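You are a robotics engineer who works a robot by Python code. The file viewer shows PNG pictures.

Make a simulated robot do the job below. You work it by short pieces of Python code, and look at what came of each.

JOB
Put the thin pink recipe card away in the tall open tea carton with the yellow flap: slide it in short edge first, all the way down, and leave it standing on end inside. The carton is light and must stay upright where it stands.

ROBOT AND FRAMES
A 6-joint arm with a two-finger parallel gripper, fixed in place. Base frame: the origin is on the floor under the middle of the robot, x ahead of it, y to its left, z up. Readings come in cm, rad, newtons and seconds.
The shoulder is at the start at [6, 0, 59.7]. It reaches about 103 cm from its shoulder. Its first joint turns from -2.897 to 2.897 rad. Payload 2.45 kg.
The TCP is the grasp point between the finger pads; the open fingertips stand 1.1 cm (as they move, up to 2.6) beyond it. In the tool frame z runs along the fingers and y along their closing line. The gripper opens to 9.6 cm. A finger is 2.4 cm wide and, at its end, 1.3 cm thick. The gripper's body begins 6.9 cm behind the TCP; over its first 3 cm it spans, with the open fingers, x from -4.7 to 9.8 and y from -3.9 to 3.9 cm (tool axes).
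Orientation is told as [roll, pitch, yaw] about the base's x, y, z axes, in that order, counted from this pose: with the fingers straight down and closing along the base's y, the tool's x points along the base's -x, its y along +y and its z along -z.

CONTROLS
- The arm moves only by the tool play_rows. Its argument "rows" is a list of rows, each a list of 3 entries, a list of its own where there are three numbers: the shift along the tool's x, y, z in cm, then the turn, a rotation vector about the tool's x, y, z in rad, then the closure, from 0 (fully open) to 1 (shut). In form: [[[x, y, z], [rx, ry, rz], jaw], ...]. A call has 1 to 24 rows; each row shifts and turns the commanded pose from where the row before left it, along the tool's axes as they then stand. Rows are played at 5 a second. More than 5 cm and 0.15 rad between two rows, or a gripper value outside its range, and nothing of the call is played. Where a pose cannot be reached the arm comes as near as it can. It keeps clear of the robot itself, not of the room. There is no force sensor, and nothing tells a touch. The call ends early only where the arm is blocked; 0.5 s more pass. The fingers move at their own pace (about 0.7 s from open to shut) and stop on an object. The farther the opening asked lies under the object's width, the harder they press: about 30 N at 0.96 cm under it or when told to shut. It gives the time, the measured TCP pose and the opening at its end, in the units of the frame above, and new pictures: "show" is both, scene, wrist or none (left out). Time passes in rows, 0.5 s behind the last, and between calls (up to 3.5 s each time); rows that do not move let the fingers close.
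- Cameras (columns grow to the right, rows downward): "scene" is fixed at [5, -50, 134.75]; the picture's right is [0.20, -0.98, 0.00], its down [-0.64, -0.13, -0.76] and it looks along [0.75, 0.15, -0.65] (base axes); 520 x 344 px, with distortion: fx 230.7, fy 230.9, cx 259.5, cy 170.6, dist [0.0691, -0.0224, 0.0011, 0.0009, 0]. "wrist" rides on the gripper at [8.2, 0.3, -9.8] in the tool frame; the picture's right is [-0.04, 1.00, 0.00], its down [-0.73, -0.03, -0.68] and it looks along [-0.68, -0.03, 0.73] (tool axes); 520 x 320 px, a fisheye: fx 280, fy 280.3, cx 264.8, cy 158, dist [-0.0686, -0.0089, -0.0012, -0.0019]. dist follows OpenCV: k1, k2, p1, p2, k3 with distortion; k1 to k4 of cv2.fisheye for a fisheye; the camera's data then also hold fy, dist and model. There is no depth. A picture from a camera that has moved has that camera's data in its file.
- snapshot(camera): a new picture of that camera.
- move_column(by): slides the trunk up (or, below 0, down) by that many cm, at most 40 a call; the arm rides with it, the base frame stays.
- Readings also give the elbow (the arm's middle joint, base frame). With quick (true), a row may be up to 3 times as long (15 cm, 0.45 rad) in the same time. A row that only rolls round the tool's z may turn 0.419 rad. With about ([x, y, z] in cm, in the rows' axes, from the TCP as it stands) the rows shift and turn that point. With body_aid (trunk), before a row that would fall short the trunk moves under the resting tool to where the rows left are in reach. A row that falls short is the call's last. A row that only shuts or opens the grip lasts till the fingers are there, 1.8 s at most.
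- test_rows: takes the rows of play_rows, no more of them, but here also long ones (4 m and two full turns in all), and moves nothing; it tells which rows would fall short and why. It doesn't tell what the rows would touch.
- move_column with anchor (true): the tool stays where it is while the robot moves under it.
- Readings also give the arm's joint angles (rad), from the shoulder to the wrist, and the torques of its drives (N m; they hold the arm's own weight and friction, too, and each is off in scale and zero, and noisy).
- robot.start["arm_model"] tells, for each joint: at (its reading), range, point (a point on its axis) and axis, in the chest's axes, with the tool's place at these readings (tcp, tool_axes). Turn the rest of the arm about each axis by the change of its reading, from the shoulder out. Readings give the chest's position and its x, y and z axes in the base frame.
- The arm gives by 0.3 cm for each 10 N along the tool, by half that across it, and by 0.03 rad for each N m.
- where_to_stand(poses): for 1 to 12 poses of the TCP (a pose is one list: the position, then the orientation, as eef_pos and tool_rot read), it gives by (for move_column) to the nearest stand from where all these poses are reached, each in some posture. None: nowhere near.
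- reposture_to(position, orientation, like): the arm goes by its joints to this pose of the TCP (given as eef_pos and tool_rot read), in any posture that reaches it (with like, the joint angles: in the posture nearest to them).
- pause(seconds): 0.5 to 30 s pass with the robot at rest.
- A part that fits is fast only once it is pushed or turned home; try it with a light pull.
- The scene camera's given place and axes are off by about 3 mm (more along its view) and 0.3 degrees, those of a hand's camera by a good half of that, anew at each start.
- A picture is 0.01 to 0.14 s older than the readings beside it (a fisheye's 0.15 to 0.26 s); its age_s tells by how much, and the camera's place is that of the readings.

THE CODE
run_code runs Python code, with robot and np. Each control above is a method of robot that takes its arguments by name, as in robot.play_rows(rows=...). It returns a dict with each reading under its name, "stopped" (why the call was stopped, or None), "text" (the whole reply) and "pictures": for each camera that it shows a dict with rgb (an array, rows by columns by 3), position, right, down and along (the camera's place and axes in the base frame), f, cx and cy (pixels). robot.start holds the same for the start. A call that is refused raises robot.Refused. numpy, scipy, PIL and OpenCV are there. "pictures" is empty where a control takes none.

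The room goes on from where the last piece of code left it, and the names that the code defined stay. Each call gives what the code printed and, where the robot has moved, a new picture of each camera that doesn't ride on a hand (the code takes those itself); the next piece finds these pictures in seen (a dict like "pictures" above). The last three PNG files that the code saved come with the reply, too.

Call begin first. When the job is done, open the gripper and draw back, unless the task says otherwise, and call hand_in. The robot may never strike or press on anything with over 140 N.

Request:
begin()

```text
The code runs in /workdir/runs/start0.
clock: 0.0
eef_pos: [46.91, 6.21, 97.45]
tool_rot: [0.0, 0.0, -0.001]
finger_gap: 9.57
joint angles: [-0.148, 0.091, 0.0, 1.072, 0.0, 1.979, 0.148]
joint torques: [-0.72, -15.08, 0.49, -9.14, 0.05, 0.02, -0.02]
elbow: [13.56, 0.94, 100.73]
trunk travel left (down, up): [-13.2, 1.8]
chest position: [0.01, 0.05, 59.66]
chest axes: [[1.0, -0.0002, 0.0], [0.0002, 1.0, -0.0001], [0.0, 0.0001, 1.0]]
at 0 s; pictures: scene
```

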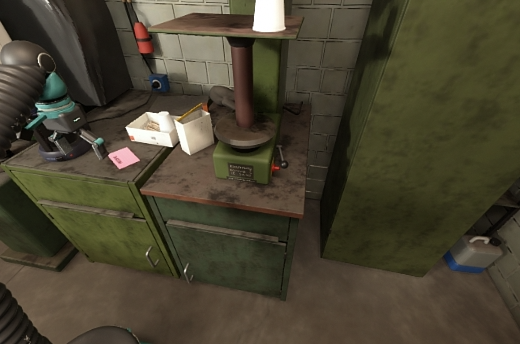

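```python
from PIL import Image
import cv2, json
print(robot.start.keys())
print(robot.start['text'])
print(robot.start['arm_model'])
s=robot.snapshot(camera='scene'); w=robot.snapshot(camera='wrist')
print(s['text']); print(w['text'])
ps=s['pictures']['scene']; pw=w['pictures']['wrist']
print({k:v for k,v in ps.items() if k!='rgb'})
print({k:v for k,v in pw.items() if k!='rgb'})
def save(rgb,name,box=None,k=2):
    im=Image.fromarray(rgb.astype(np.uint8))
    if box: im=im.crop(box)
    im=im.resize((int(im.width*k),int(im.height*k)),Image.BICUBIC); im.save(name)
save(ps['rgb'],'a.png',(60,70,260,210),6)
save(pw['rgb'],'b.png',None,2)
```

```text
dict_keys(['stopped', 'text', 'clock', 'eef_pos', 'tool_rot', 'finger_gap', 'joint angles', 'joint torques', 'elbow', 'trunk travel left (down, up)', 'chest position', 'chest axes', 'pictures', 'arm_model'])
clock: 0.0
eef_pos: [46.91, 6.21, 97.45]
tool_rot: [0.0, 0.0, -0.001]
finger_gap: 9.57
joint angles: [-0.148, 0.091, 0.0, 1.072, 0.0, 1.979, 0.148]
joint torques: [-0.72, -15.08, 0.49, -9.14, 0.05, 0.02, -0.02]
elbow: [13.56, 0.94, 100.73]
trunk travel left (down, up): [-13.2, 1.8]
chest position: [0.01, 0.05, 59.66]
chest axes: [[1.0, -0.0002, 0.0], [0.0002, 1.0, -0.0001], [0.0, 0.0001, 1.0]]
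{'at': [-0.14905, 0.09111, 0.0, 1.07146, -0.00017, 1.97885, 0.1487], 'range': [[-2.86234, 2.86234], [-1.46608, 2.05949], [0.0, 0.0], [0.03491, 2.56563], [-2.86234, 2.86234], [-2.00713, 2.00713], [-3.00197, 3.00197]], 'point': [[6.0, 0.0, -17.49], [6.0, -0.01, 0.01], [7.12, 0.16, 12.44], [13.68, 1.14, 41.07], [23.26, 2.58, 49.63], [46.96, 6.14, 59.99], [46.96, 6.14, 52.99]], 'axis': [[0.0, 0.0001, -1.0], [-0.1485, 0.9889, 0.0001], [0.0, 0.0, 0.0], [-0.1485, 0.9889, 0.0001], [0.9076, 0.1362, 0.397], [-0.1484, 0.9889, -0.0001], [0.0002, 0.0, -1.0]], 'slides': [False, False, False, False, False, False, False], 'tcp': [46.97, 6.14, 37.83], 'tool_axes': [[-1.0, -0.0002, -0.0002], [-0.0002, 1.0, 0.0], [0.0002, 0.0, -1.0]]}
taken
taken
{'position': array([  5.  , -50.  , 134.75]), 'right': array([ 0.195 , -0.9808,  0.    ]), 'down': array([-0.6368, -0.1266, -0.7605]), 'along': array([ 0.7459,  0.1483, -0.6493]), 'f': 230.7, 'cx': 259.5, 'cy': 170.6, 'fy': 230.9, 'dist': array([ 0.0691, -0.0224,  0.0011,  0.0009,  0.    ]), 'model': 'radial', 'age_s': 0.112}
{'position': array([ 38.86,   6.69, 107.3 ]), 'right': array([ 3.900e-02,  9.992e-01, -9.000e-04]), 'down': array([ 0.7339, -0.0281,  0.6786]), 'along': array([ 0.6781, -0.0271, -0.7345]), 'f': 280.0, 'cx': 264.8, 'cy': 158.0, 'fy': 280.3, 'dist': array([-0.0686, -0.0089, -0.0012, -0.0019]), 'model': 'fisheye', 'age_s': 0.2}
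at 0 s; pictures: a.png, b.png
```

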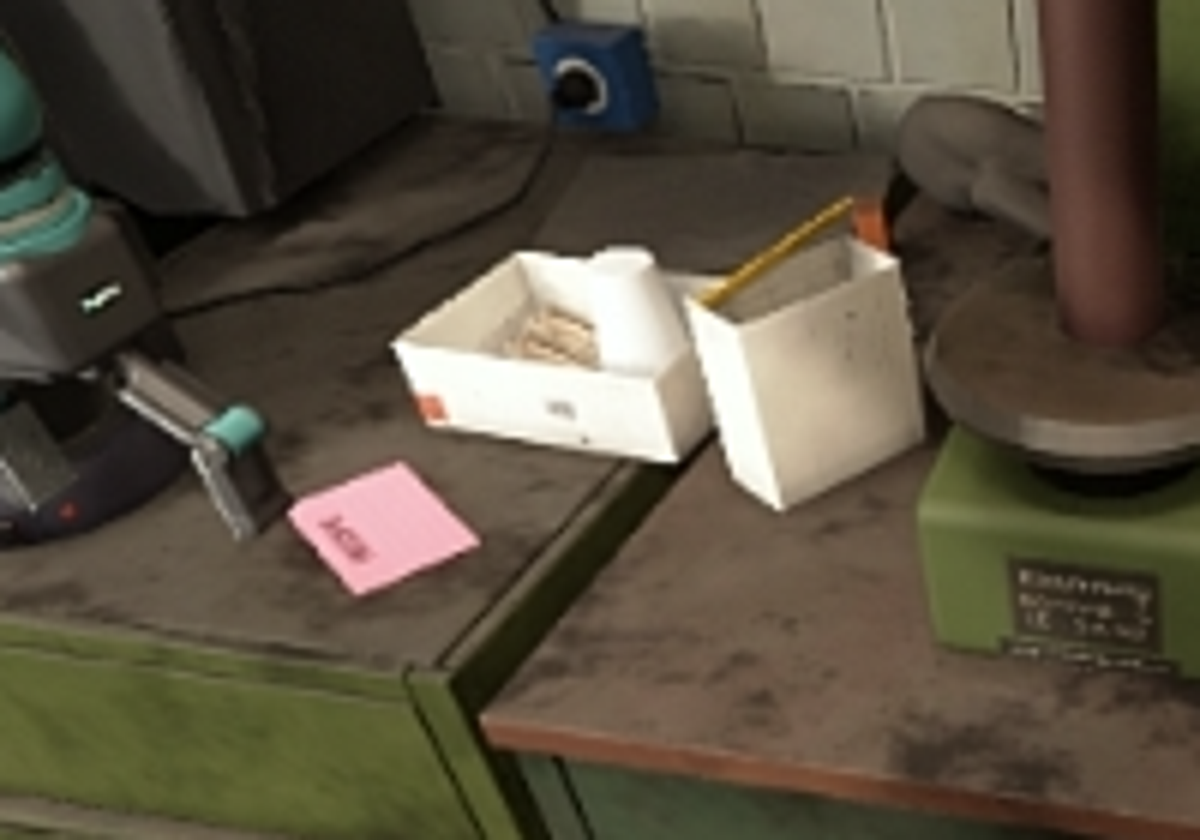

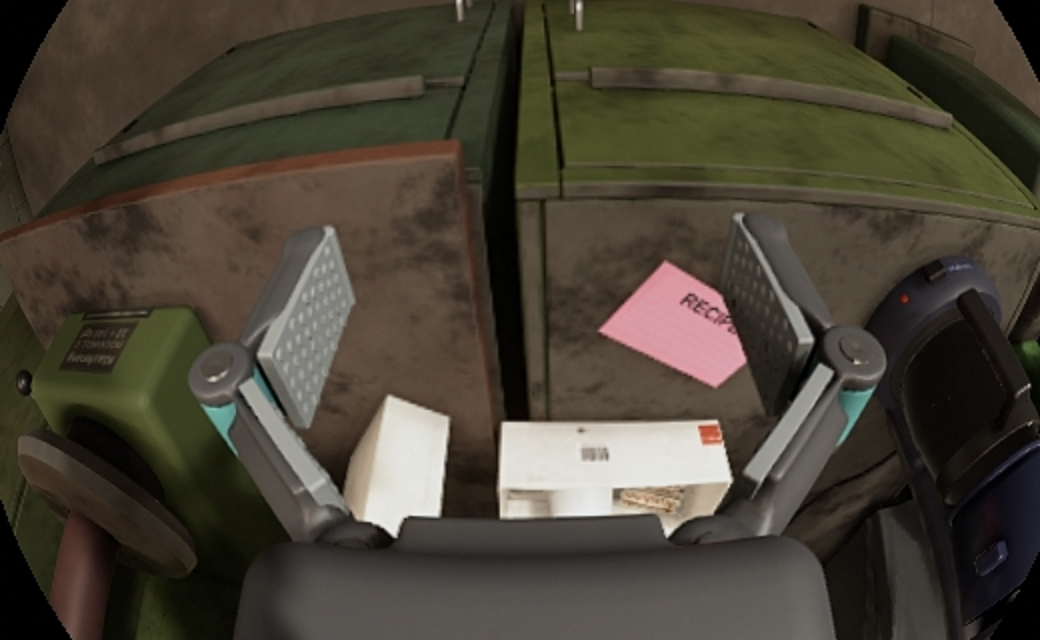

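```python
from scipy.spatial.transform import Rotation as Rot
np.set_printoptions(precision=3,suppress=True,linewidth=150)
def Kof(p): return np.array([[p['f'],0,p['cx']],[0,p['fy'],p['cy']],[0,0,1.]])
def Rof(p): return np.stack([p['right'],p['down'],p['along']],1)
def ray(p,uv):
    uv=np.array(uv,float).reshape(1,1,2)
    if p['model']=='fisheye': n=cv2.fisheye.undistortPoints(uv,Kof(p),np.array(p['dist']))
    else: n=cv2.undistortPoints(uv,Kof(p),np.array(p['dist']))
    d=Rof(p)@np.array([n[0,0,0],n[0,0,1],1]); return np.array(p['position']),d/np.linalg.norm(d)
def proj(p,X):
    X=np.array(X,float).reshape(-1,3); c=(X-p['position'])@Rof(p)
    if p['model']=='fisheye':
        r=np.hypot(c[:,0],c[:,1]); th=np.arctan2(r,c[:,2]); k=p['dist']
        td=th*(1+k[0]*th**2+k[1]*th**4+k[2]*th**6+k[3]*th**8)
        return np.stack([p['f']*td*c[:,0]/r+p['cx'],p['fy']*td*c[:,1]/r+p['cy']],1)
    return cv2.projectPoints(c,np.zeros(3),np.zeros(3),Kof(p),np.array(p['dist']))[0].reshape(-1,2)
def tri(obs):
    A=np.zeros((3,3));b=np.zeros(3);rs=[ray(p,uv) for p,uv in obs]
    for o,d in rs:
        M=np.eye(3)-np.outer(d,d);A+=M;b+=M@o
    X=np.linalg.solve(A,b)
    return X,np.array([np.linalg.norm(np.cross(X-o,d)) for o,d in rs])
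def onz(p,uv,z):
    o,d=ray(p,uv); return o+d*(z-o[2])/d[2]
def up(u,v,box=(0,0),k=2): return (box[0]+(u+.5)/k-.5, box[1]+(v+.5)/k-.5)
S=lambda u,v: up(u,v,(60,70),6)
W=lambda u,v: up(u,v)
for n,a,b in [('card r',S(482,543),W(598,331)),('card near',S(358,597),W(667,261)),('card far',S(402,461),W(717,387)),('rtable corner',S(482,716),W(460,152)),('carton bot near',S(781,512),W(389,396)),('box bot r',S(676,463),W(502,422)),('ltable corner',S(440,668),W(518,199))]:
    print(n,*tri([(ps,a),(pw,b)]))
save(ps['rgb'],'a.png',None,2.5)
```

```text
card r [67.482 10.542 77.945] [0.086 0.086]
card near [61.336 15.07  77.663] [0.105 0.105]
card far [74.858 21.333 77.886] [0.003 0.003]
rtable corner [53.314  1.885 77.213] [0.13 0.13]
carton bot near [74.803 -6.86  77.751] [0.11 0.11]
box bot r [78.461  2.642 77.925] [0.031 0.031]
ltable corner [55.655  5.331 78.599] [0.176 0.176]
at 0 s; pictures: a.png
```

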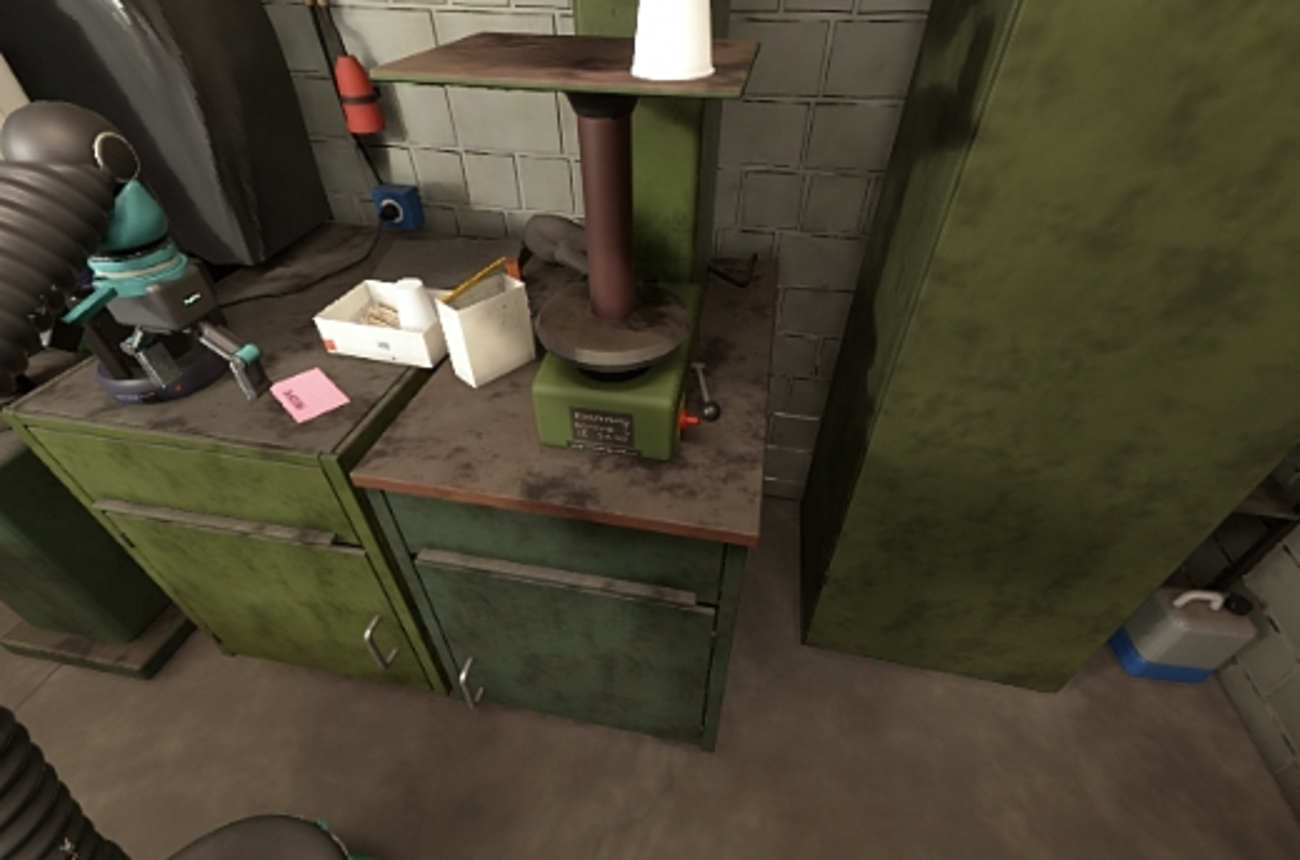

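```python
S2=lambda u,v: up(u,v,(0,0),2.5)
for n,uv in [('base bl',(541,444)),('base br',(668,461)),('ltable left',(5,410)),('rtable r',(757,537)),('iron front',(140,404))]:
    print(n,onz(ps,S2(*uv),77.8))
for z in (85,90,95,100):
    print(z,'disc',onz(ps,S2(612,316),z), onz(ps,S2(537,325),z))
for z in (110,115,120,125):
    print(z,[onz(ps,S2(*uv),z) for uv in [(372,75),(742,95),(758,42),(478,35),(600,100)]])
for n,uv in [('c near',(781,512)),('c far r',(923,437)),('c near l',(731,476))]:
    print(n,onz(ps,S(*uv),77.8))
for z in (90,92,94):
    print(z,[onz(ps,S(*uv),z) for uv in [(738,326),(897,262),(686,298),(851,238)]])
```

```text
base bl [ 63.612 -22.107  77.8  ]
base br [ 63.691 -41.014  77.8  ]
ltable left [55.584 58.971 77.8  ]
rtable r [ 52.516 -54.121  77.8  ]
iron front [60.634 41.021 77.8  ]
85 disc [ 89.631 -26.629  85.   ] [ 84.244 -15.104  85.   ]
90 disc [ 81.126 -28.977  90.   ] [ 76.28  -18.611  90.   ]
95 disc [ 72.62  -31.326  95.   ] [ 68.315 -22.118  95.   ]
100 disc [ 64.114 -33.675 100.   ] [ 60.351 -25.626 100.   ]
110 [array([133.87 ,  35.138, 110.   ]), array([132.843, -42.587, 110.   ]), array([197.056, -41.771, 110.   ]), array([193.072,  37.409, 110.   ]), array([123.912, -16.902, 110.   ])]
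115 [array([107.836,  17.939, 115.   ]), array([107.016, -44.084, 115.   ]), array([158.257, -43.433, 115.   ]), array([155.078,  19.751, 115.   ]), array([ 99.89 , -23.588, 115.   ])]
120 [array([ 81.801,   0.739, 120.   ]), array([ 81.19 , -45.582, 120.   ]), array([119.458, -45.096, 120.   ]), array([117.083,   2.092, 120.   ]), array([ 75.867, -30.275, 120.   ])]
125 [array([ 55.767, -16.461, 125.   ]), array([ 55.363, -47.08 , 125.   ]), array([ 80.659, -46.758, 125.   ]), array([ 79.089, -15.566, 125.   ]), array([ 51.844, -36.961, 125.   ])]
c near [74.569 -6.962 77.8  ]
c far r [ 85.26  -13.267  77.8  ]
c near l [77.855 -1.766 77.8  ]
90 [array([77.892, -5.14 , 90.   ]), array([ 88.468, -11.925,  90.   ]), array([80.651, -0.189, 90.   ]), array([91.289, -7.425, 90.   ])]
92 [array([74.634, -7.145, 92.   ]), array([ 84.737, -13.627,  92.   ]), array([77.27 , -2.415, 92.   ]), array([87.433, -9.328, 92.   ])]
94 [array([71.376, -9.15 , 94.   ]), array([ 81.007, -15.328,  94.   ]), array([73.889, -4.641, 94.   ]), array([ 83.576, -11.231,  94.   ])]
at 0 s; pictures: none, as the robot has not moved
```

```python
R0=np.diag([-1.,1,-1])
def Rrpy(rpy): return Rot.from_euler('xyz',rpy).as_matrix()@R0
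def rpyR(R): return Rot.from_matrix(R@R0.T).as_euler('xyz')
st={'last':robot.start,'jaw':0.0}
def cur():
    r=st['last']; return np.array(r['eef_pos'],float),Rrpy(r['tool_rot'])
def mkrows(p0,Ra,way,step=3.0,rs=0.12):
    rows=[];p=np.array(p0,float);R=Ra
    for (p1,R1,j) in way:
        p1=np.array(p1,float)
        rv=Rot.from_matrix(R.T@R1).as_rotvec()
        n=max(1,int(np.ceil(max(np.linalg.norm(p1-p)/step,np.linalg.norm(rv)/rs)-1e-9)))
        dp=(p1-p)/n;dR=Rot.from_rotvec(rv/n).as_matrix()
        for i in range(n):
            rows.append([list(map(float,R.T@dp)),list(map(float,rv/n)),float(j)]);R=R@dR
        p=p1;R=R1
    return rows
def rep(r):
    print('t',r['clock'],'pos',r['eef_pos'],'rot',r['tool_rot'],'gap',r['finger_gap'],'stop',r['stopped']);print('  q',r['joint angles'],'tau',r['joint torques'],'elb',r['elbow'],'trunk',r['trunk travel left (down, up)'])
def go(p1,R1=None,jaw=None,step=3.0,rs=0.12,quiet=False,**kw):
    p0,Ra=cur()
    if R1 is None: R1=Ra
    if jaw is None: jaw=st['jaw']
    st['jaw']=jaw
    rows=mkrows(p0,Ra,[(p1,R1,jaw)],step,rs)
    for i in range(0,len(rows),24):
        r=robot.play_rows(rows=rows[i:i+24],**kw);st['last']=r
        if r['stopped']: print(r['text']);break
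    if not quiet: rep(r)
    return r
def test(way,p0=None,Ra=None):
    if p0 is None: p0,Ra=cur()
    rows=mkrows(p0,Ra,[(a,b,st['jaw']) for a,b in way],100,3)
    r=robot.test_rows(rows=rows);print(r['text']);return r
P={'s0':ps,'w0':pw}
def snap(name,cam='wrist'):
    p=robot.snapshot(camera=cam)['pictures'][cam];P[name]=p;return p
test([([50,6,108],Rrpy([0,-0.8,0]))])
```

```text
every row is in reach
at 0 s; pictures: scene
```

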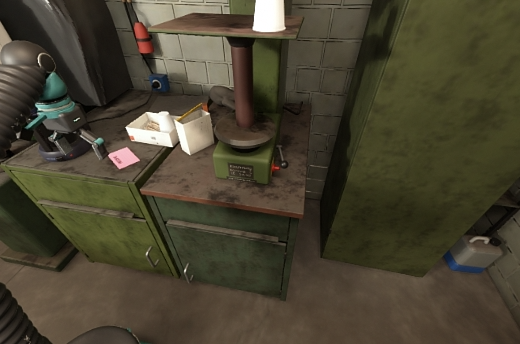

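```python
go([50,6,108],Rrpy([0,-0.8,0]))
p=snap('w1');save(cv2.rotate(p['rgb'],cv2.ROTATE_180),'a.png',None,2.5);print(p['position'])
```

```text
t 1.9 pos [50.07, 5.97, 108.14] rot [0.003, -0.798, -0.005] gap 9.57 stop None
  q [-0.208, -0.162, 0.0, 1.225, -0.154, 1.297, 0.192] tau [-0.6, -9.57, 0.52, -9.67, -0.09, -1.06, -0.06] elb [3.17, -0.82, 101.36] trunk [-13.2, 1.8]
[ 37.37   6.41 108.99]
at 2 s; pictures: scene, a.png
```

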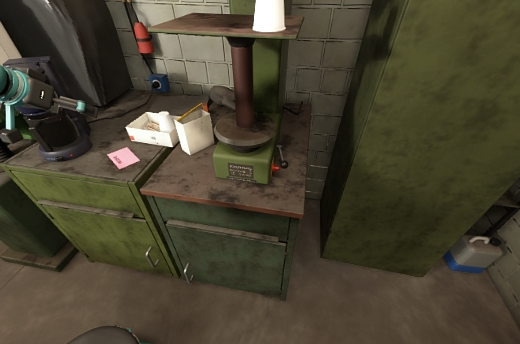

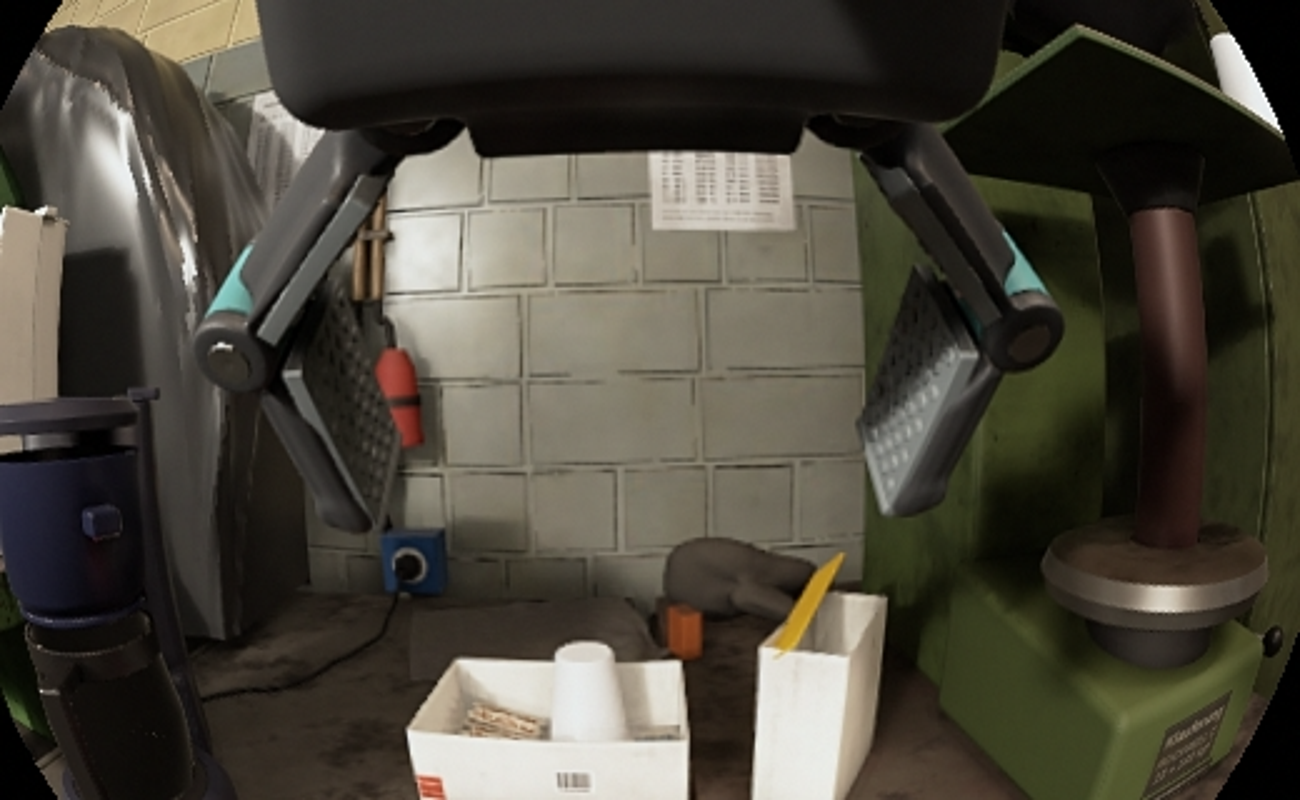

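```python
def WR(u,v,k=2.5,box=(0,0)):
    a,b=up(u,v,box,k);return (519-a,319-b)
print('shelf corner',*tri([(ps,S2(372,77)),(P['w1'],WR(1080,26))]))
print('pole top',*tri([(ps,S2(604,117)),(P['w1'],WR(1162,208))]))
print('pole bot',*tri([(ps,S2(612,316)),(P['w1'],WR(1168,545))]))
for n,a,b in [('rim near',(738,326),(848,656)),('rim far r',(897,262),(886,597)),('rim near l',(686,298),(759,648)),('flap far',(853,200),(844,552)),('flap near',(706,307),(778,656))]:
    print(n,*tri([(ps,S(*a)),(P['w1'],WR(*b))]))
```

```text
shelf corner [ 58.452 -14.55  124.451] [0.141 0.141]
pole top [ 71.047 -31.77  119.981] [0.542 0.542]
pole bot [ 71.203 -31.709  96.445] [0.534 0.534]
rim near [74.909 -7.003 92.098] [0.231 0.231]
rim far r [ 85.012 -13.497  92.151] [0.269 0.269]
rim near l [77.898 -2.027 91.984] [0.314 0.314]
flap far [ 86.478 -10.397  95.615] [0.361 0.361]
flap near [77.893 -3.259 91.388] [0.22 0.22]
at 2 s; pictures: none, as the robot has not moved
```

```python
from scipy.optimize import least_squares
AM=robot.start['arm_model']
qa=np.array(AM['at']);rng=np.array(AM['range']);pts=np.array(AM['point']);axs=np.array(AM['axis'])
def fk(q,ch=None,full=False):
    if ch is None: ch=np.array(st['last']['chest position'])
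    R=np.eye(3);t=np.zeros(3);J=[]
    for i in range(7):
        J.append(R@pts[i]+t+ch)
        if i==2: continue
        Ri=Rot.from_rotvec(axs[i]/np.linalg.norm(axs[i])*(q[i]-qa[i])).as_matrix()
        t=t+R@(pts[i]-Ri@pts[i]);R=R@Ri
    p=R@np.array(AM['tcp'])+t+ch;Rt=R@np.array(AM['tool_axes']).T
    return (p,Rt,np.array(J)) if full else (p,Rt)
idx=[0,1,3,4,5,6]
def ik(p,R,q0=None,ch=None,lim=True):
    if q0 is None:q0=np.array(st['last']['joint angles'])
    def f(x):
        q=np.zeros(7);q[idx]=x;a,b=fk(q,ch)
        return np.r_[a-p,20*Rot.from_matrix(b.T@R).as_rotvec()]
    lo,hi=rng[idx,0],rng[idx,1]
    if not lim: lo=lo-np.array([0,0,0,3,0,3]);hi=hi+np.array([0,0,0,3,0,3])
    s=least_squares(f,np.clip(np.array(q0)[idx],lo+1e-4,hi-1e-4),bounds=(lo,hi))
    q=np.zeros(7);q[idx]=s.x;return q,np.linalg.norm(s.fun)
print(fk(st['last']['joint angles']),cur())
def Rtool(head,down,roll):
    # fingers point along heading `head`, `down` rad under horizontal; roll 0 = camera under, +-pi = camera on top
    return Rot.from_euler('z',head).as_matrix()@Rrpy([0,-(np.pi/2-down),0])@Rot.from_euler('z',roll).as_matrix()
d2r=np.pi/180
for p,h,d in [([76,-6,107],-32,20),([76,-6,107],-32,30),([76,-6,107],-32,40),([77,-6,93],-32,25),([77,-6,93],-32,45),([77,-6,93],-32,60)]:
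    for roll in (np.pi,-np.pi):
        for q5 in (0,1.5,-1.5):
            q,e=ik(np.array(p,float),Rtool(h*d2r,d*d2r,roll),[0,.5,0,.8,q5,1,roll*.9],lim=False)
            print(p,h,d,q,round(e,2))
        break
```

```text
(array([ 50.064,   5.982, 108.033]), array([[-0.7  ,  0.003,  0.714],
       [ 0.004,  1.   , -0.   ],
       [-0.714,  0.002, -0.7  ]])) (array([ 50.07,   5.97, 108.14]), array([[-0.698,  0.003,  0.716],
       [ 0.003,  1.   , -0.001],
       [-0.716,  0.002, -0.698]]))
[76, -6, 107] -32 20 [-0.095  0.35   0.     0.863 -0.777  0.954  3.915] 0.0
[76, -6, 107] -32 20 [-0.095  0.35   0.     0.863 -0.777  0.954  3.915] 0.0
[76, -6, 107] -32 20 [-0.095  0.35   0.     0.863 -0.777  0.954  3.915] 0.0
[76, -6, 107] -32 30 [-0.077  0.503  0.     0.504 -0.574  1.243  3.7  ] 0.0
[76, -6, 107] -32 30 [-0.077  0.503  0.     0.504 -0.574  1.243  3.7  ] 0.0
[76, -6, 107] -32 30 [-0.077  0.503  0.     0.504 -0.574  1.243  3.7  ] 0.0
[76, -6, 107] -32 40 [-0.054  0.639  0.     0.2   -0.459  1.469  3.584] 1.76
[76, -6, 107] -32 40 [-0.054  0.639  0.     0.2   -0.459  1.469  3.584] 1.76
[76, -6, 107] -32 40 [-0.054  0.639  0.     0.2   -0.459  1.469  3.584] 1.76
[77, -6, 93] -32 25 [-0.085  0.291  0.     1.28  -0.911  0.76   4.2  ] 0.0
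[77, -6, 93] -32 25 [-0.085  0.291  0.     1.28  -0.911  0.76   4.2  ] 0.0
[77, -6, 93] -32 25 [-0.085  0.291  0.     1.28  -0.911  0.76   4.2  ] 0.0
[77, -6, 93] -32 45 [-0.039  0.443  0.     0.884 -0.449  1.163  3.779] 0.0
[77, -6, 93] -32 45 [-0.039  0.443  0.     0.884 -0.449  1.163  3.779] 0.0
[77, -6, 93] -32 45 [-0.039  0.443  0.     0.884 -0.449  1.163  3.779] 0.0
[77, -6, 93] -32 60 [ 0.002  0.768  0.     0.2   -0.27   1.699  3.596] 0.38
[77, -6, 93] -32 60 [ 0.002  0.768  0.     0.2   -0.27   1.699  3.596] 0.38
[77, -6, 93] -32 60 [ 0.002  0.768  0.     0.2   -0.27   1.699  3.596] 0.38
at 2 s; pictures: none, as the robot has not moved
```

```python
way=[([52,6,108],Rtool(-10*d2r,35*d2r,-np.pi/2)),([56,6,108],Rtool(-25*d2r,28*d2r,-np.pi*0.95)),([64,3,106],Rtool(-32*d2r,25*d2r,-np.pi))]
test(way)
```

```text
every row is in reach
at 2 s; pictures: scene
```

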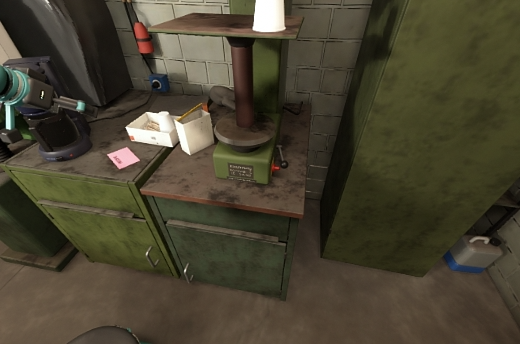

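```python
for a,b in way: go(a,b)
p=snap('w2');save(p['rgb'],'a.png',None,2.5);print(p['position'])
```

```text
t 5.0 pos [52.01, 6.01, 107.81] rot [-0.962, 0.002, 1.398] gap 9.57 stop None
  q [-0.312, -0.192, 0.0, 1.346, -0.438, 1.122, -1.08] tau [-0.62, -9.11, 0.26, -10.27, -0.41, -1.14, -0.02] elb [2.21, -1.31, 101.27] trunk [-13.2, 1.8]
t 7.6 pos [56.04, 5.91, 108.02] rot [-0.285, 1.062, 2.385] gap 9.57 stop None
  q [-0.415, -0.08, 0.0, 1.3, -0.806, 1.175, -2.115] tau [-0.24, -12.16, 0.45, -10.54, -0.86, -0.91, -0.03] elb [6.94, 0.14, 101.49] trunk [-13.2, 1.8]
t 8.7 pos [63.85, 2.96, 106.12] rot [0.0, 1.13, 2.585] gap 9.57 stop None
  q [-0.321, 0.08, 0.0, 1.201, -0.881, 1.122, -2.183] tau [-0.47, -16.54, 0.05, -10.49, -0.99, -0.82, 0.0] elb [13.12, 2.23, 100.82] trunk [-13.2, 1.8]
[ 59.05   5.68 117.74]
at 9 s; pictures: scene, a.png
```

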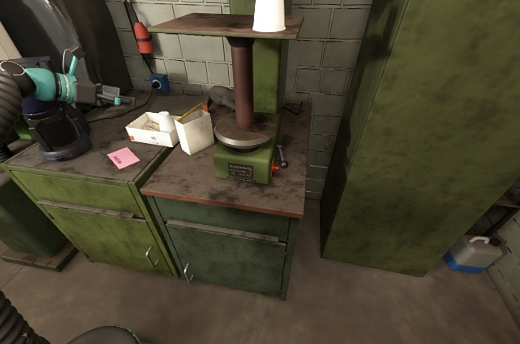

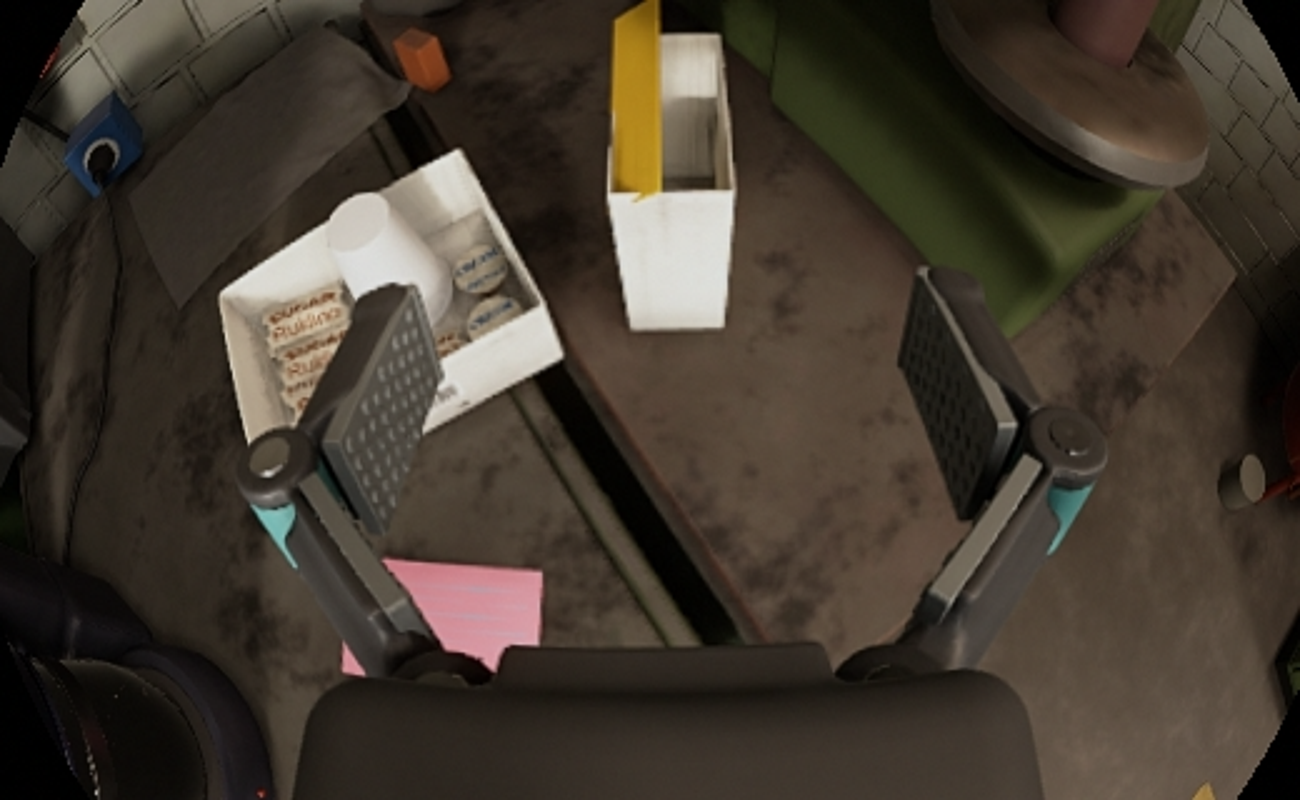

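```python
go([75,-4,104],Rtool(-32*d2r,30*d2r,-np.pi))
p=snap('w3');save(p['rgb'],'a.png',None,2.5);print(p['position'])
save(p['rgb'],'b.png',(200,20,340,220),5)
save(P['w2']['rgb'],'c.png',(220,0,320,140),7)
```

```text
t 10.1 pos [75.11, -4.11, 103.64] rot [-0.001, 1.048, 2.58] gap 9.57 stop None
  q [-0.117, 0.377, 0.0, 0.815, -0.651, 1.114, -2.433] tau [-0.66, -24.0, 0.45, -10.47, -0.8, -0.99, 0.02] elb [24.93, 1.99, 96.75] trunk [-13.2, 1.8]
[ 71.07  -1.93 115.47]
at 10 s; pictures: scene, a.png, b.png, c.png
```

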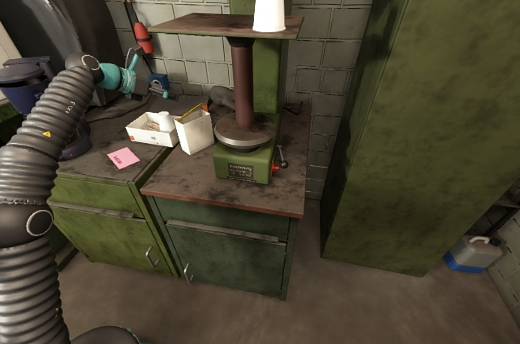

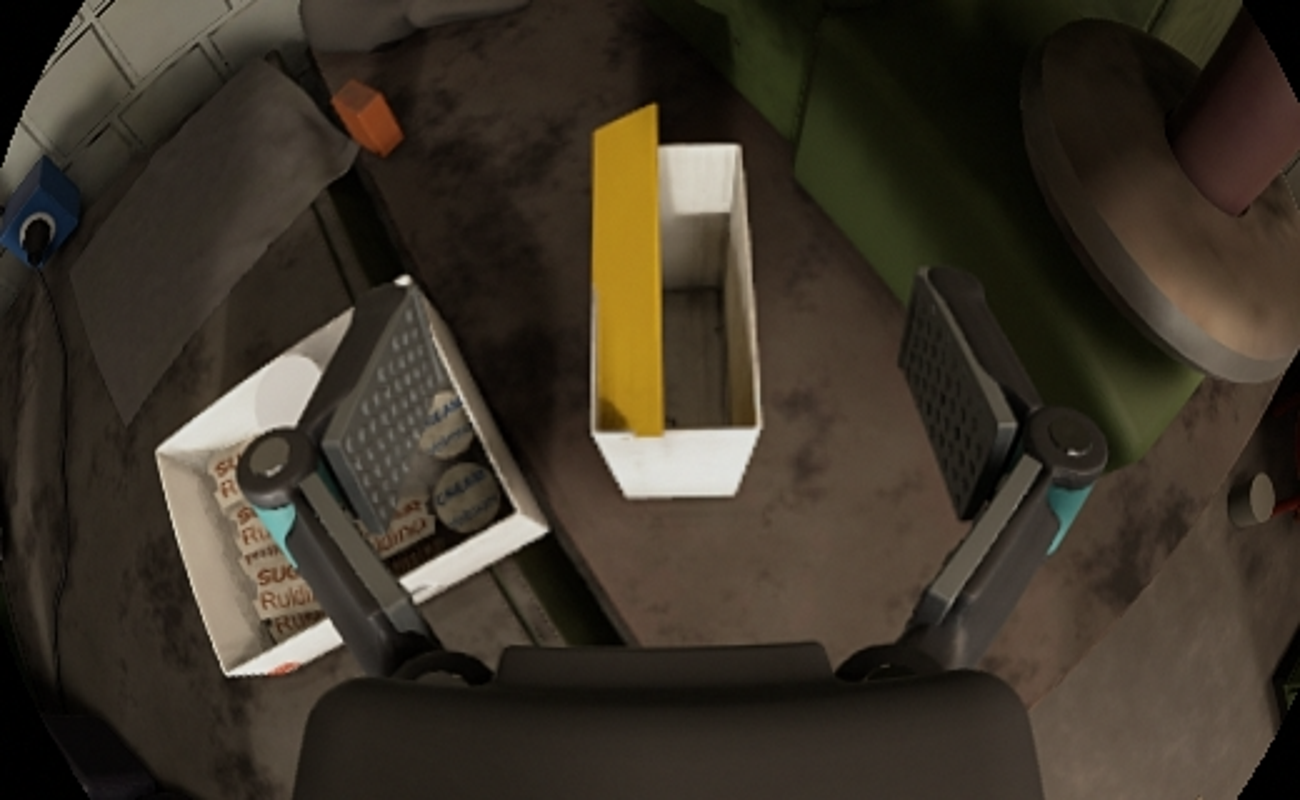

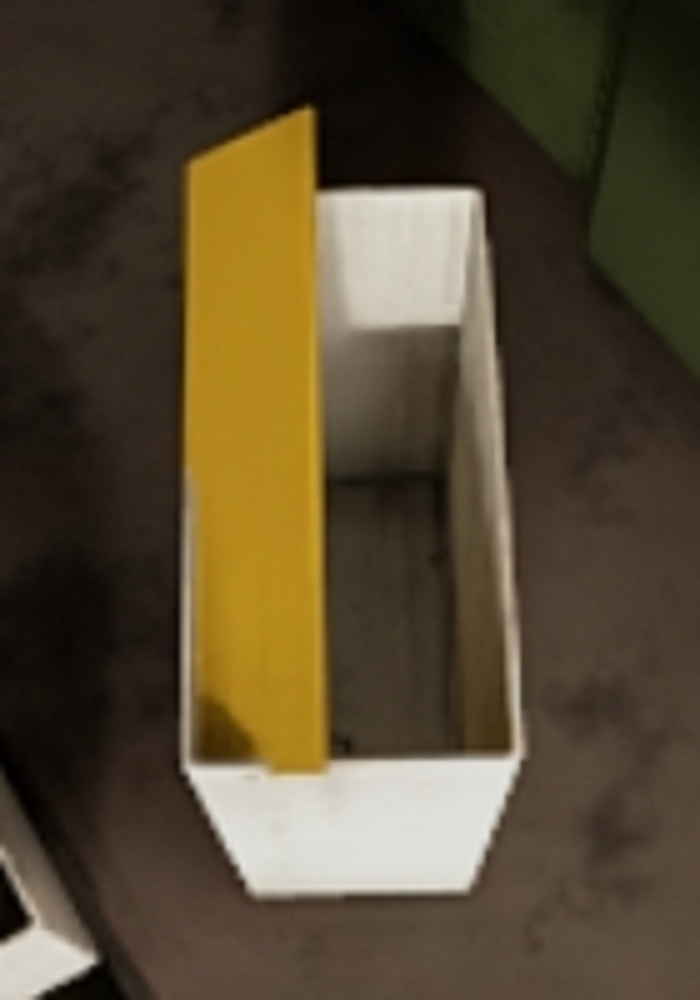

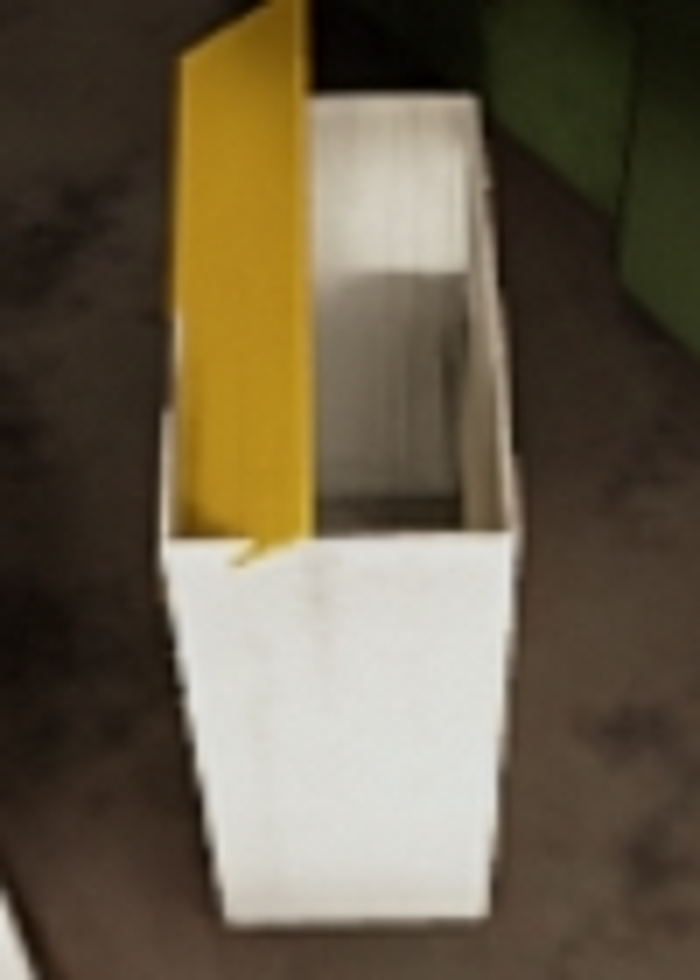

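```python
B=lambda u,v: up(u,v,(200,20),5)
C=lambda u,v: up(u,v,(220,0),7)
pts3={}
for n,a,b in [('rim nl',(184,762),(163,537)),('rim nr',(524,756),(516,533)),('rim fr',(483,188),(478,95)),('flap fl',(188,163),(181,57)),('flap nr',(328,772),(314,540)),('bot nl',(250,896),(225,924)),('bot nr',(470,893),(490,920)),('in fr',(443,480),(458,500))]:
    X,e=tri([(P['w3'],B(*a)),(P['w2'],C(*b))]);pts3[n]=X;print(n,X,e)
X,e=tri([(P['w3'],B(315,104)),(P['w1'],WR(844,552))]);print('flap fr',X,e);pts3['flap fr']=X
for n,uv in [('nl',(184,762)),('nr',(524,756)),('fr',(483,188))]: print(n,onz(P['w3'],B(*uv),92.0))
# view of the card and front edge
go([62,10,104],Rtool(-10*d2r,30*d2r,-np.pi))
go([52,16,98],Rtool(0*d2r,30*d2r,-np.pi))
p=snap('w4');save(p['rgb'],'a.png',None,2.5);print(p['position'])
```

```text
rim nl [77.683 -2.414 92.946] [0.117 0.117]
rim nr [74.577 -7.193 92.936] [0.103 0.103]
rim fr [ 84.232 -13.378  93.323] [0.089 0.089]
flap fl [87.219 -8.462 94.614] [0.12 0.12]
flap nr [76.156 -4.326 93.067] [0.096 0.096]
bot nl [77.556 -2.296 79.517] [0.101 0.101]
bot nr [74.387 -7.118 79.638] [0.046 0.046]
in fr [ 84.123 -13.02   80.396] [0.034 0.034]
flap fr [ 85.834 -10.353  96.193] [0.295 0.295]
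nl [77.891 -2.536 92.   ]
nr [74.672 -7.506 92.   ]
fr [ 84.98 -14.15  92.  ]
t 12.0 pos [62.1, 10.15, 104.25] rot [0.0, 1.047, 2.966] gap 9.57 stop None
  q [-0.349, -0.01, 0.0, 1.312, -0.569, 0.941, -2.499] tau [-0.62, -14.27, 0.63, -11.35, -0.71, -0.94, 0.01] elb [9.24, 1.18, 101.47] trunk [-13.2, 1.8]
t 13.3 pos [51.96, 16.2, 98.02] rot [-0.002, 1.054, 3.141] gap 9.57 stop None
  q [-0.541, -0.255, 0.0, 1.726, -0.668, 0.805, -2.353] tau [-0.17, -7.72, 0.82, -12.37, -0.65, -0.94, -0.06] elb [0.56, -3.43, 101.01] trunk [-13.2, 1.8]
[ 47.46  15.8  109.71]
at 13 s; pictures: scene, a.png
```

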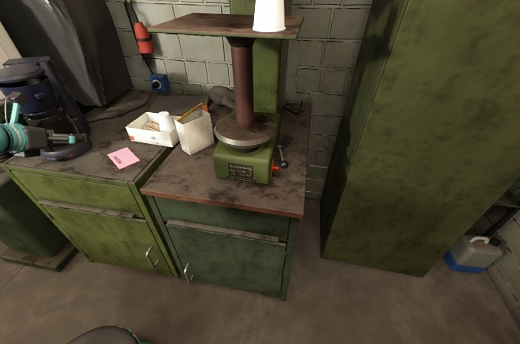

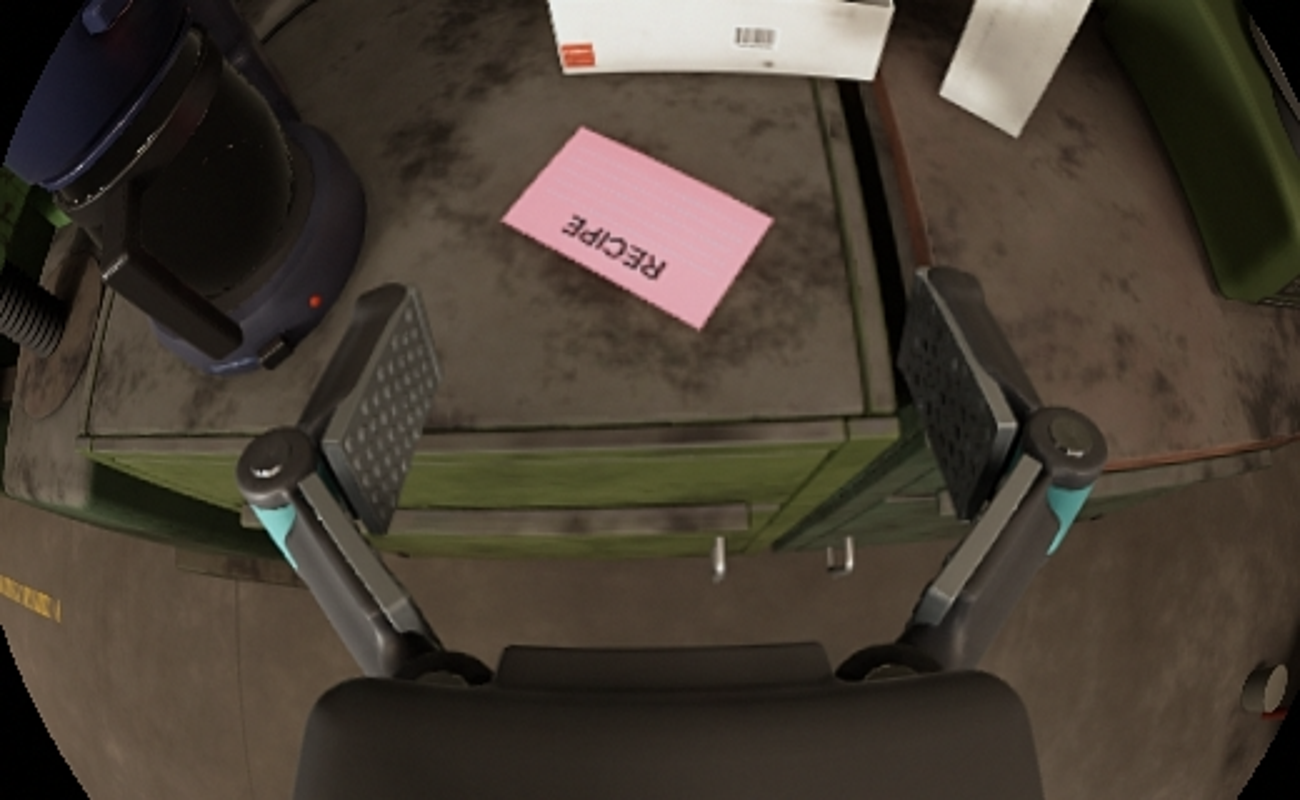

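```python
def rest(t=0.6,show=True):
    r=robot.pause(seconds=t);st['last']=r
    if show: rep(r)
    return r
POSE={}
def look(name,t=0.6):
    rest(t);p=snap(name);POSE[name]=cur();print(name,p['position'],p['age_s']);return p
p=look('w4b')
go([56,10,92],Rtool(0*d2r,20*d2r,-np.pi));p=look('w5');save(p['rgb'],'a.png',None,2.5)
go([49,16,86],Rtool(0*d2r,5*d2r,-np.pi));p=look('w6');save(p['rgb'],'b.png',None,2.5)
```

```text
t 13.9 pos [51.98, 16.18, 98.03] rot [-0.002, 1.052, 3.141] gap 9.57 stop None
  q [-0.539, -0.255, 0.0, 1.723, -0.661, 0.806, -2.358] tau [-0.41, -7.8, 0.58, -12.24, -0.57, -0.88, -0.06] elb [0.56, -3.43, 101.01] trunk [-13.2, 1.8]
w4b [ 47.46  15.83 109.68] 0.198
t 15.2 pos [55.83, 9.71, 91.94] rot [0.009, 1.216, -3.132] gap 9.57 stop None
  q [-0.323, -0.286, 0.0, 1.984, -0.913, 0.386, -2.154] tau [-0.62, -7.89, 0.57, -12.38, -0.47, -0.86, -0.03] elb [-1.71, -2.77, 100.7] trunk [-13.2, 1.8]
t 15.8 pos [56.04, 9.86, 92.02] rot [0.009, 1.216, -3.134] gap 9.57 stop None
  q [-0.325, -0.284, 0.0, 1.983, -0.918, 0.389, -2.149] tau [-0.64, -7.68, 0.55, -12.77, -0.38, -0.66, -0.05] elb [-1.25, -2.33, 100.31] trunk [-13.2, 1.8]
w5 [ 49.53   9.62 103.07] 0.222
t 16.9 pos [48.82, 16.41, 86.22] rot [0.004, 1.485, -3.14] gap 9.57 stop None
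  q [-0.672, -0.344, 0.0, 2.335, -1.937, 0.73, -1.026] tau [-0.22, -6.65, 0.5, -11.44, -0.77, 0.8, -0.07] elb [-1.99, -6.37, 100.29] trunk [-13.2, 1.8]
t 17.5 pos [48.8, 16.34, 86.3] rot [0.003, 1.482, -3.142] gap 9.57 stop None
  q [-0.668, -0.346, 0.0, 2.335, -1.934, 0.724, -1.03] tau [-0.36, -5.88, 0.46, -11.96, -0.74, 0.72, -0.09] elb [-1.79, -6.65, 100.21] trunk [-13.2, 1.8]
w6 [39.69 16.18 95.23] 0.212
at 18 s; pictures: scene, a.png, b.png
```

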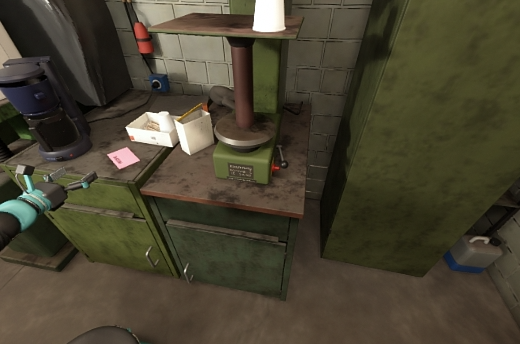

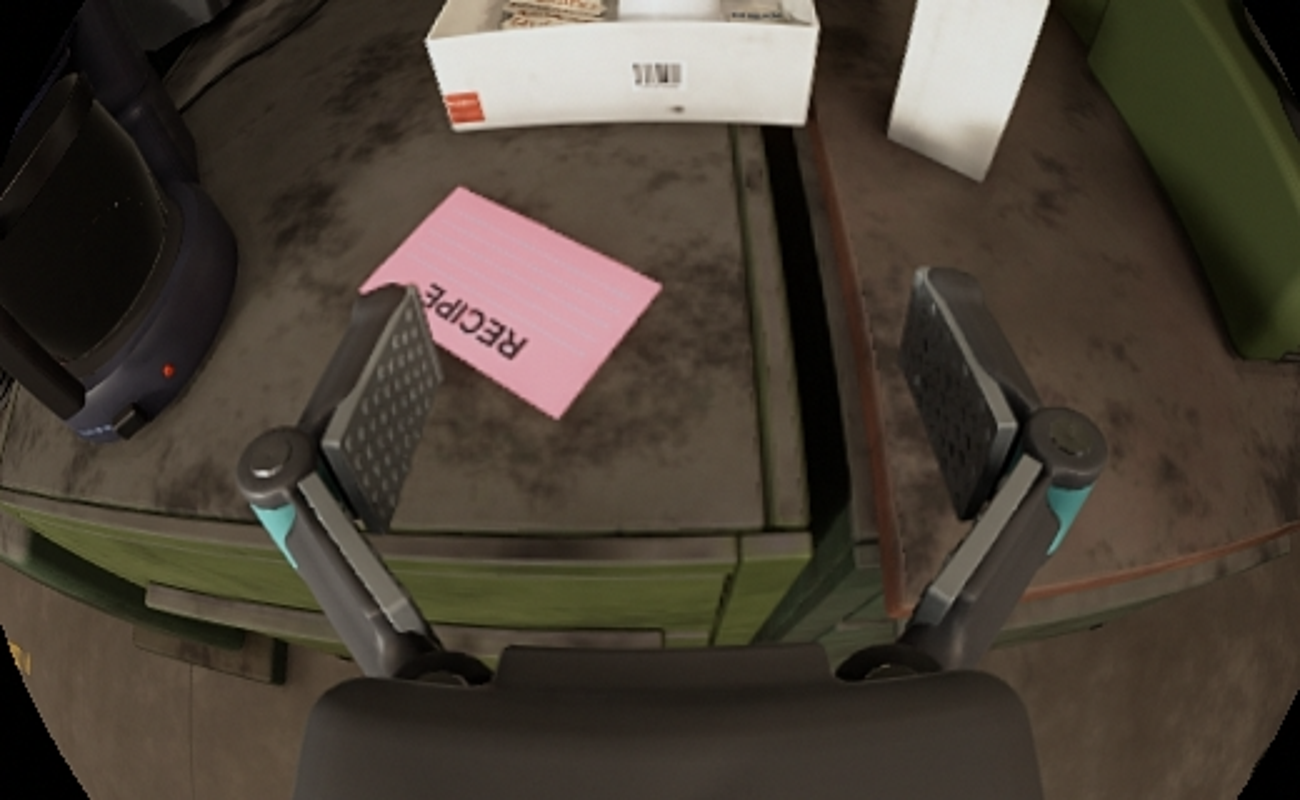

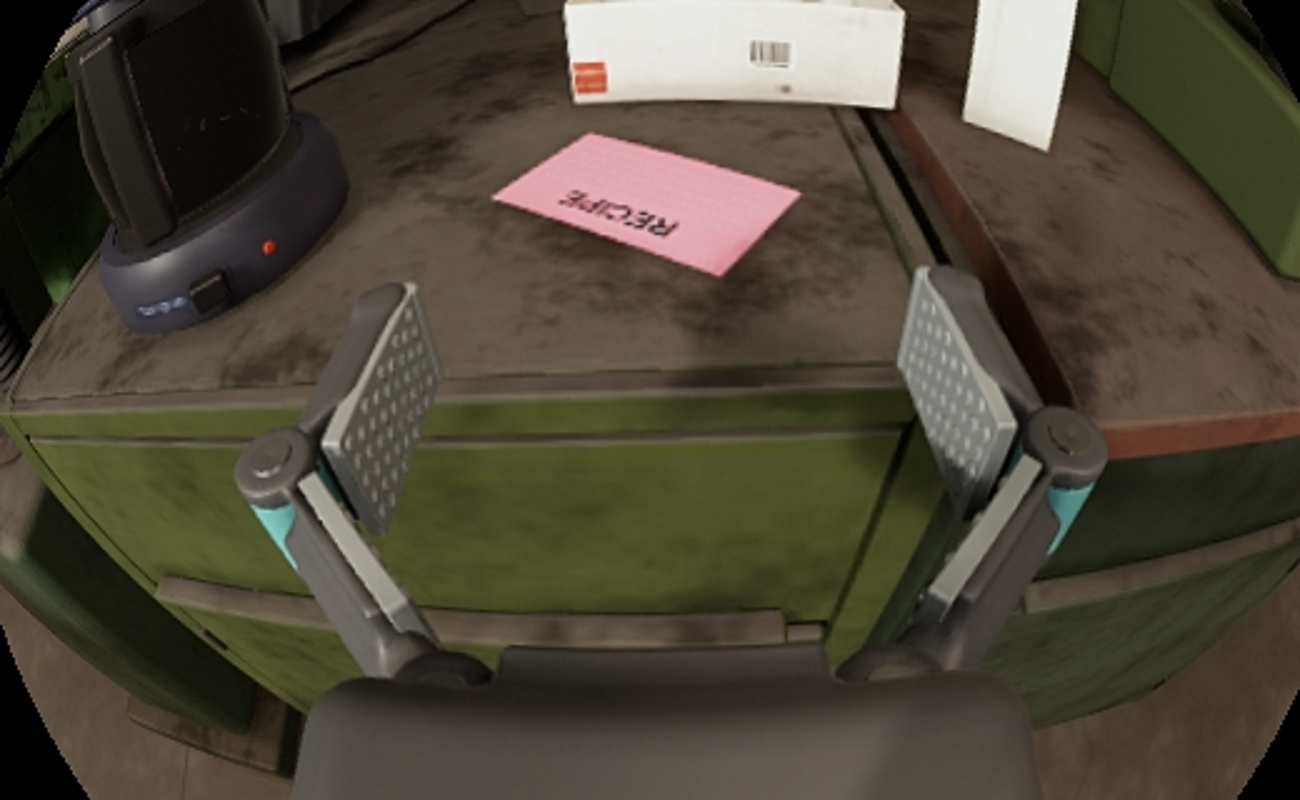

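```python
def pinkmask(rgb,k=4):
    f=cv2.resize(rgb.astype(np.float32),None,fx=k,fy=k,interpolation=cv2.INTER_CUBIC)
    r,g,b=f[...,0],f[...,1],f[...,2]
    core=(r>140)&(r-g>35)&(b-g>8)
    n,lab,stats,_=cv2.connectedComponentsWithStats(core.astype(np.uint8))
    i=1+np.argmax(stats[1:,4]);core=(lab==i)
    rin=np.median(r[core])
    near=cv2.dilate(core.astype(np.uint8),np.ones((4*k+1,4*k+1),np.uint8))>0
    ring=cv2.dilate(near.astype(np.uint8),np.ones((2*k+1,2*k+1),np.uint8))>0
    rout=np.median(r[ring&~near])
    m=near&(r>(rin+rout)/2)&(r-g>15)
    cs,_=cv2.findContours(m.astype(np.uint8),cv2.RETR_EXTERNAL,cv2.CHAIN_APPROX_NONE)
    c=max(cs,key=cv2.contourArea)[:,0,:].astype(float)
    return (c+.5)/k-.5
def rays(p,uv):
    uv=np.array(uv,float).reshape(-1,1,2)
    n=(cv2.fisheye.undistortPoints if p['model']=='fisheye' else cv2.undistortPoints)(uv,Kof(p),np.array(p['dist']))[:,0]
    d=np.c_[n,np.ones(len(n))]@Rof(p).T;return d/np.linalg.norm(d,axis=1)[:,None]
def corners_from(p,guess3,tol=3):
    c=pinkmask(p['rgb']);d=rays(p,c);g=np.array(guess3)-p['position'];g/=np.linalg.norm(g,axis=1)[:,None]
    for it in range(3):
        N=[]
        for i in range(4):
            a,b=g[i],g[(i+1)%4];n=np.cross(a,b);n/=np.linalg.norm(n)
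            t=(d-a)@(b-a)/np.sum((b-a)**2);sel=(abs(d@n)*p['f']<(tol if it==0 else 1.0))&(t>.08)&(t<.92)
            if sel.sum()>10: n=np.linalg.svd(d[sel],full_matrices=False)[2][-1]
            N.append(n)
        for i in range(4):
            v=np.cross(N[i-1],N[i]);v/=np.linalg.norm(v);g[i]=v*np.sign(v@g[i])
    return proj(p,p['position']+g*30)
G=np.array([[61.3,15.1,77.8],[67.5,10.5,77.8],[74.9,21.3,77.8],[68.7,25.9,77.8]])
P['s1']=seen['scene']
OB=[]
for n in ['s1','w0','w4b','w5','w6']:
    c=corners_from(P[n],G,5);print(n,c.round(1).tolist(),(proj(P[n],G)-c).round(1).tolist())
    for i in range(4):
        if n=='w0' and i==3: continue
        OB.append((n,'c%d'%i,c[i]))
```

```text
s1 [[123.9, 166.5], [139.5, 159.9], [126.3, 146.6], [105.6, 154.7]] [[-4.8, 2.1], [0.8, 0.3], [0.5, -0.0], [1.0, -1.0]]
w0 [[332.4, 129.8], [298.3, 165.1], [357.8, 193.5], [387.9, 165.8]] [[1.4, 0.1], [0.1, -1.1], [0.1, -0.5], [3.1, 0.5]]
w4b [[283.4, 128.1], [313.1, 84.4], [236.3, 47.0], [203.9, 83.8]] [[-5.8, 1.1], [-3.2, 2.1], [-4.2, 1.1], [-6.0, 0.3]]
w5 [[222.5, 167.5], [264.8, 113.8], [183.1, 74.2], [143.3, 115.5]] [[-4.8, 1.6], [-2.3, 3.2], [-2.6, 1.8], [-4.2, 1.0]]
w6 [[287.4, 110.3], [320.4, 76.6], [235.3, 52.7], [196.0, 78.5]] [[-6.4, 3.5], [-3.2, 3.9], [-4.1, 2.9], [-5.7, 2.7]]
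at 18 s; pictures: none, as the robot has not moved
```

```python
def crop(p,box,k,marks=None,lines=None):
    im=np.array(Image.fromarray(p['rgb'].astype(np.uint8)).crop(box).resize(((box[2]-box[0])*k,(box[3]-box[1])*k),Image.BICUBIC))
    f=lambda u:(int(round((u[0]-box[0]+.5)*k-.5)),int(round((u[1]-box[1]+.5)*k-.5)))
    if marks is not None:
        for u in marks: cv2.drawMarker(im,f(u),(0,255,255),cv2.MARKER_CROSS,12,1)
    if lines is not None:
        for L in lines:
            for a,b in zip(L[:-1],L[1:]): cv2.line(im,f(a),f(b),(0,255,0),1)
    return im
def out(im,n): Image.fromarray(im).save(n)
mk=lambda n:[o[2] for o in OB if o[0]==n]
out(crop(P['s1'],(95,95,225,180),9,mk('s1')),'a.png')
out(crop(P['w4b'],(180,0,450,190),4,mk('w4b')),'b.png')
out(crop(P['w0'],(150,50,420,240),4,mk('w0')),'c.png')
```

```text
at 18 s; pictures: a.png, b.png, c.png
```

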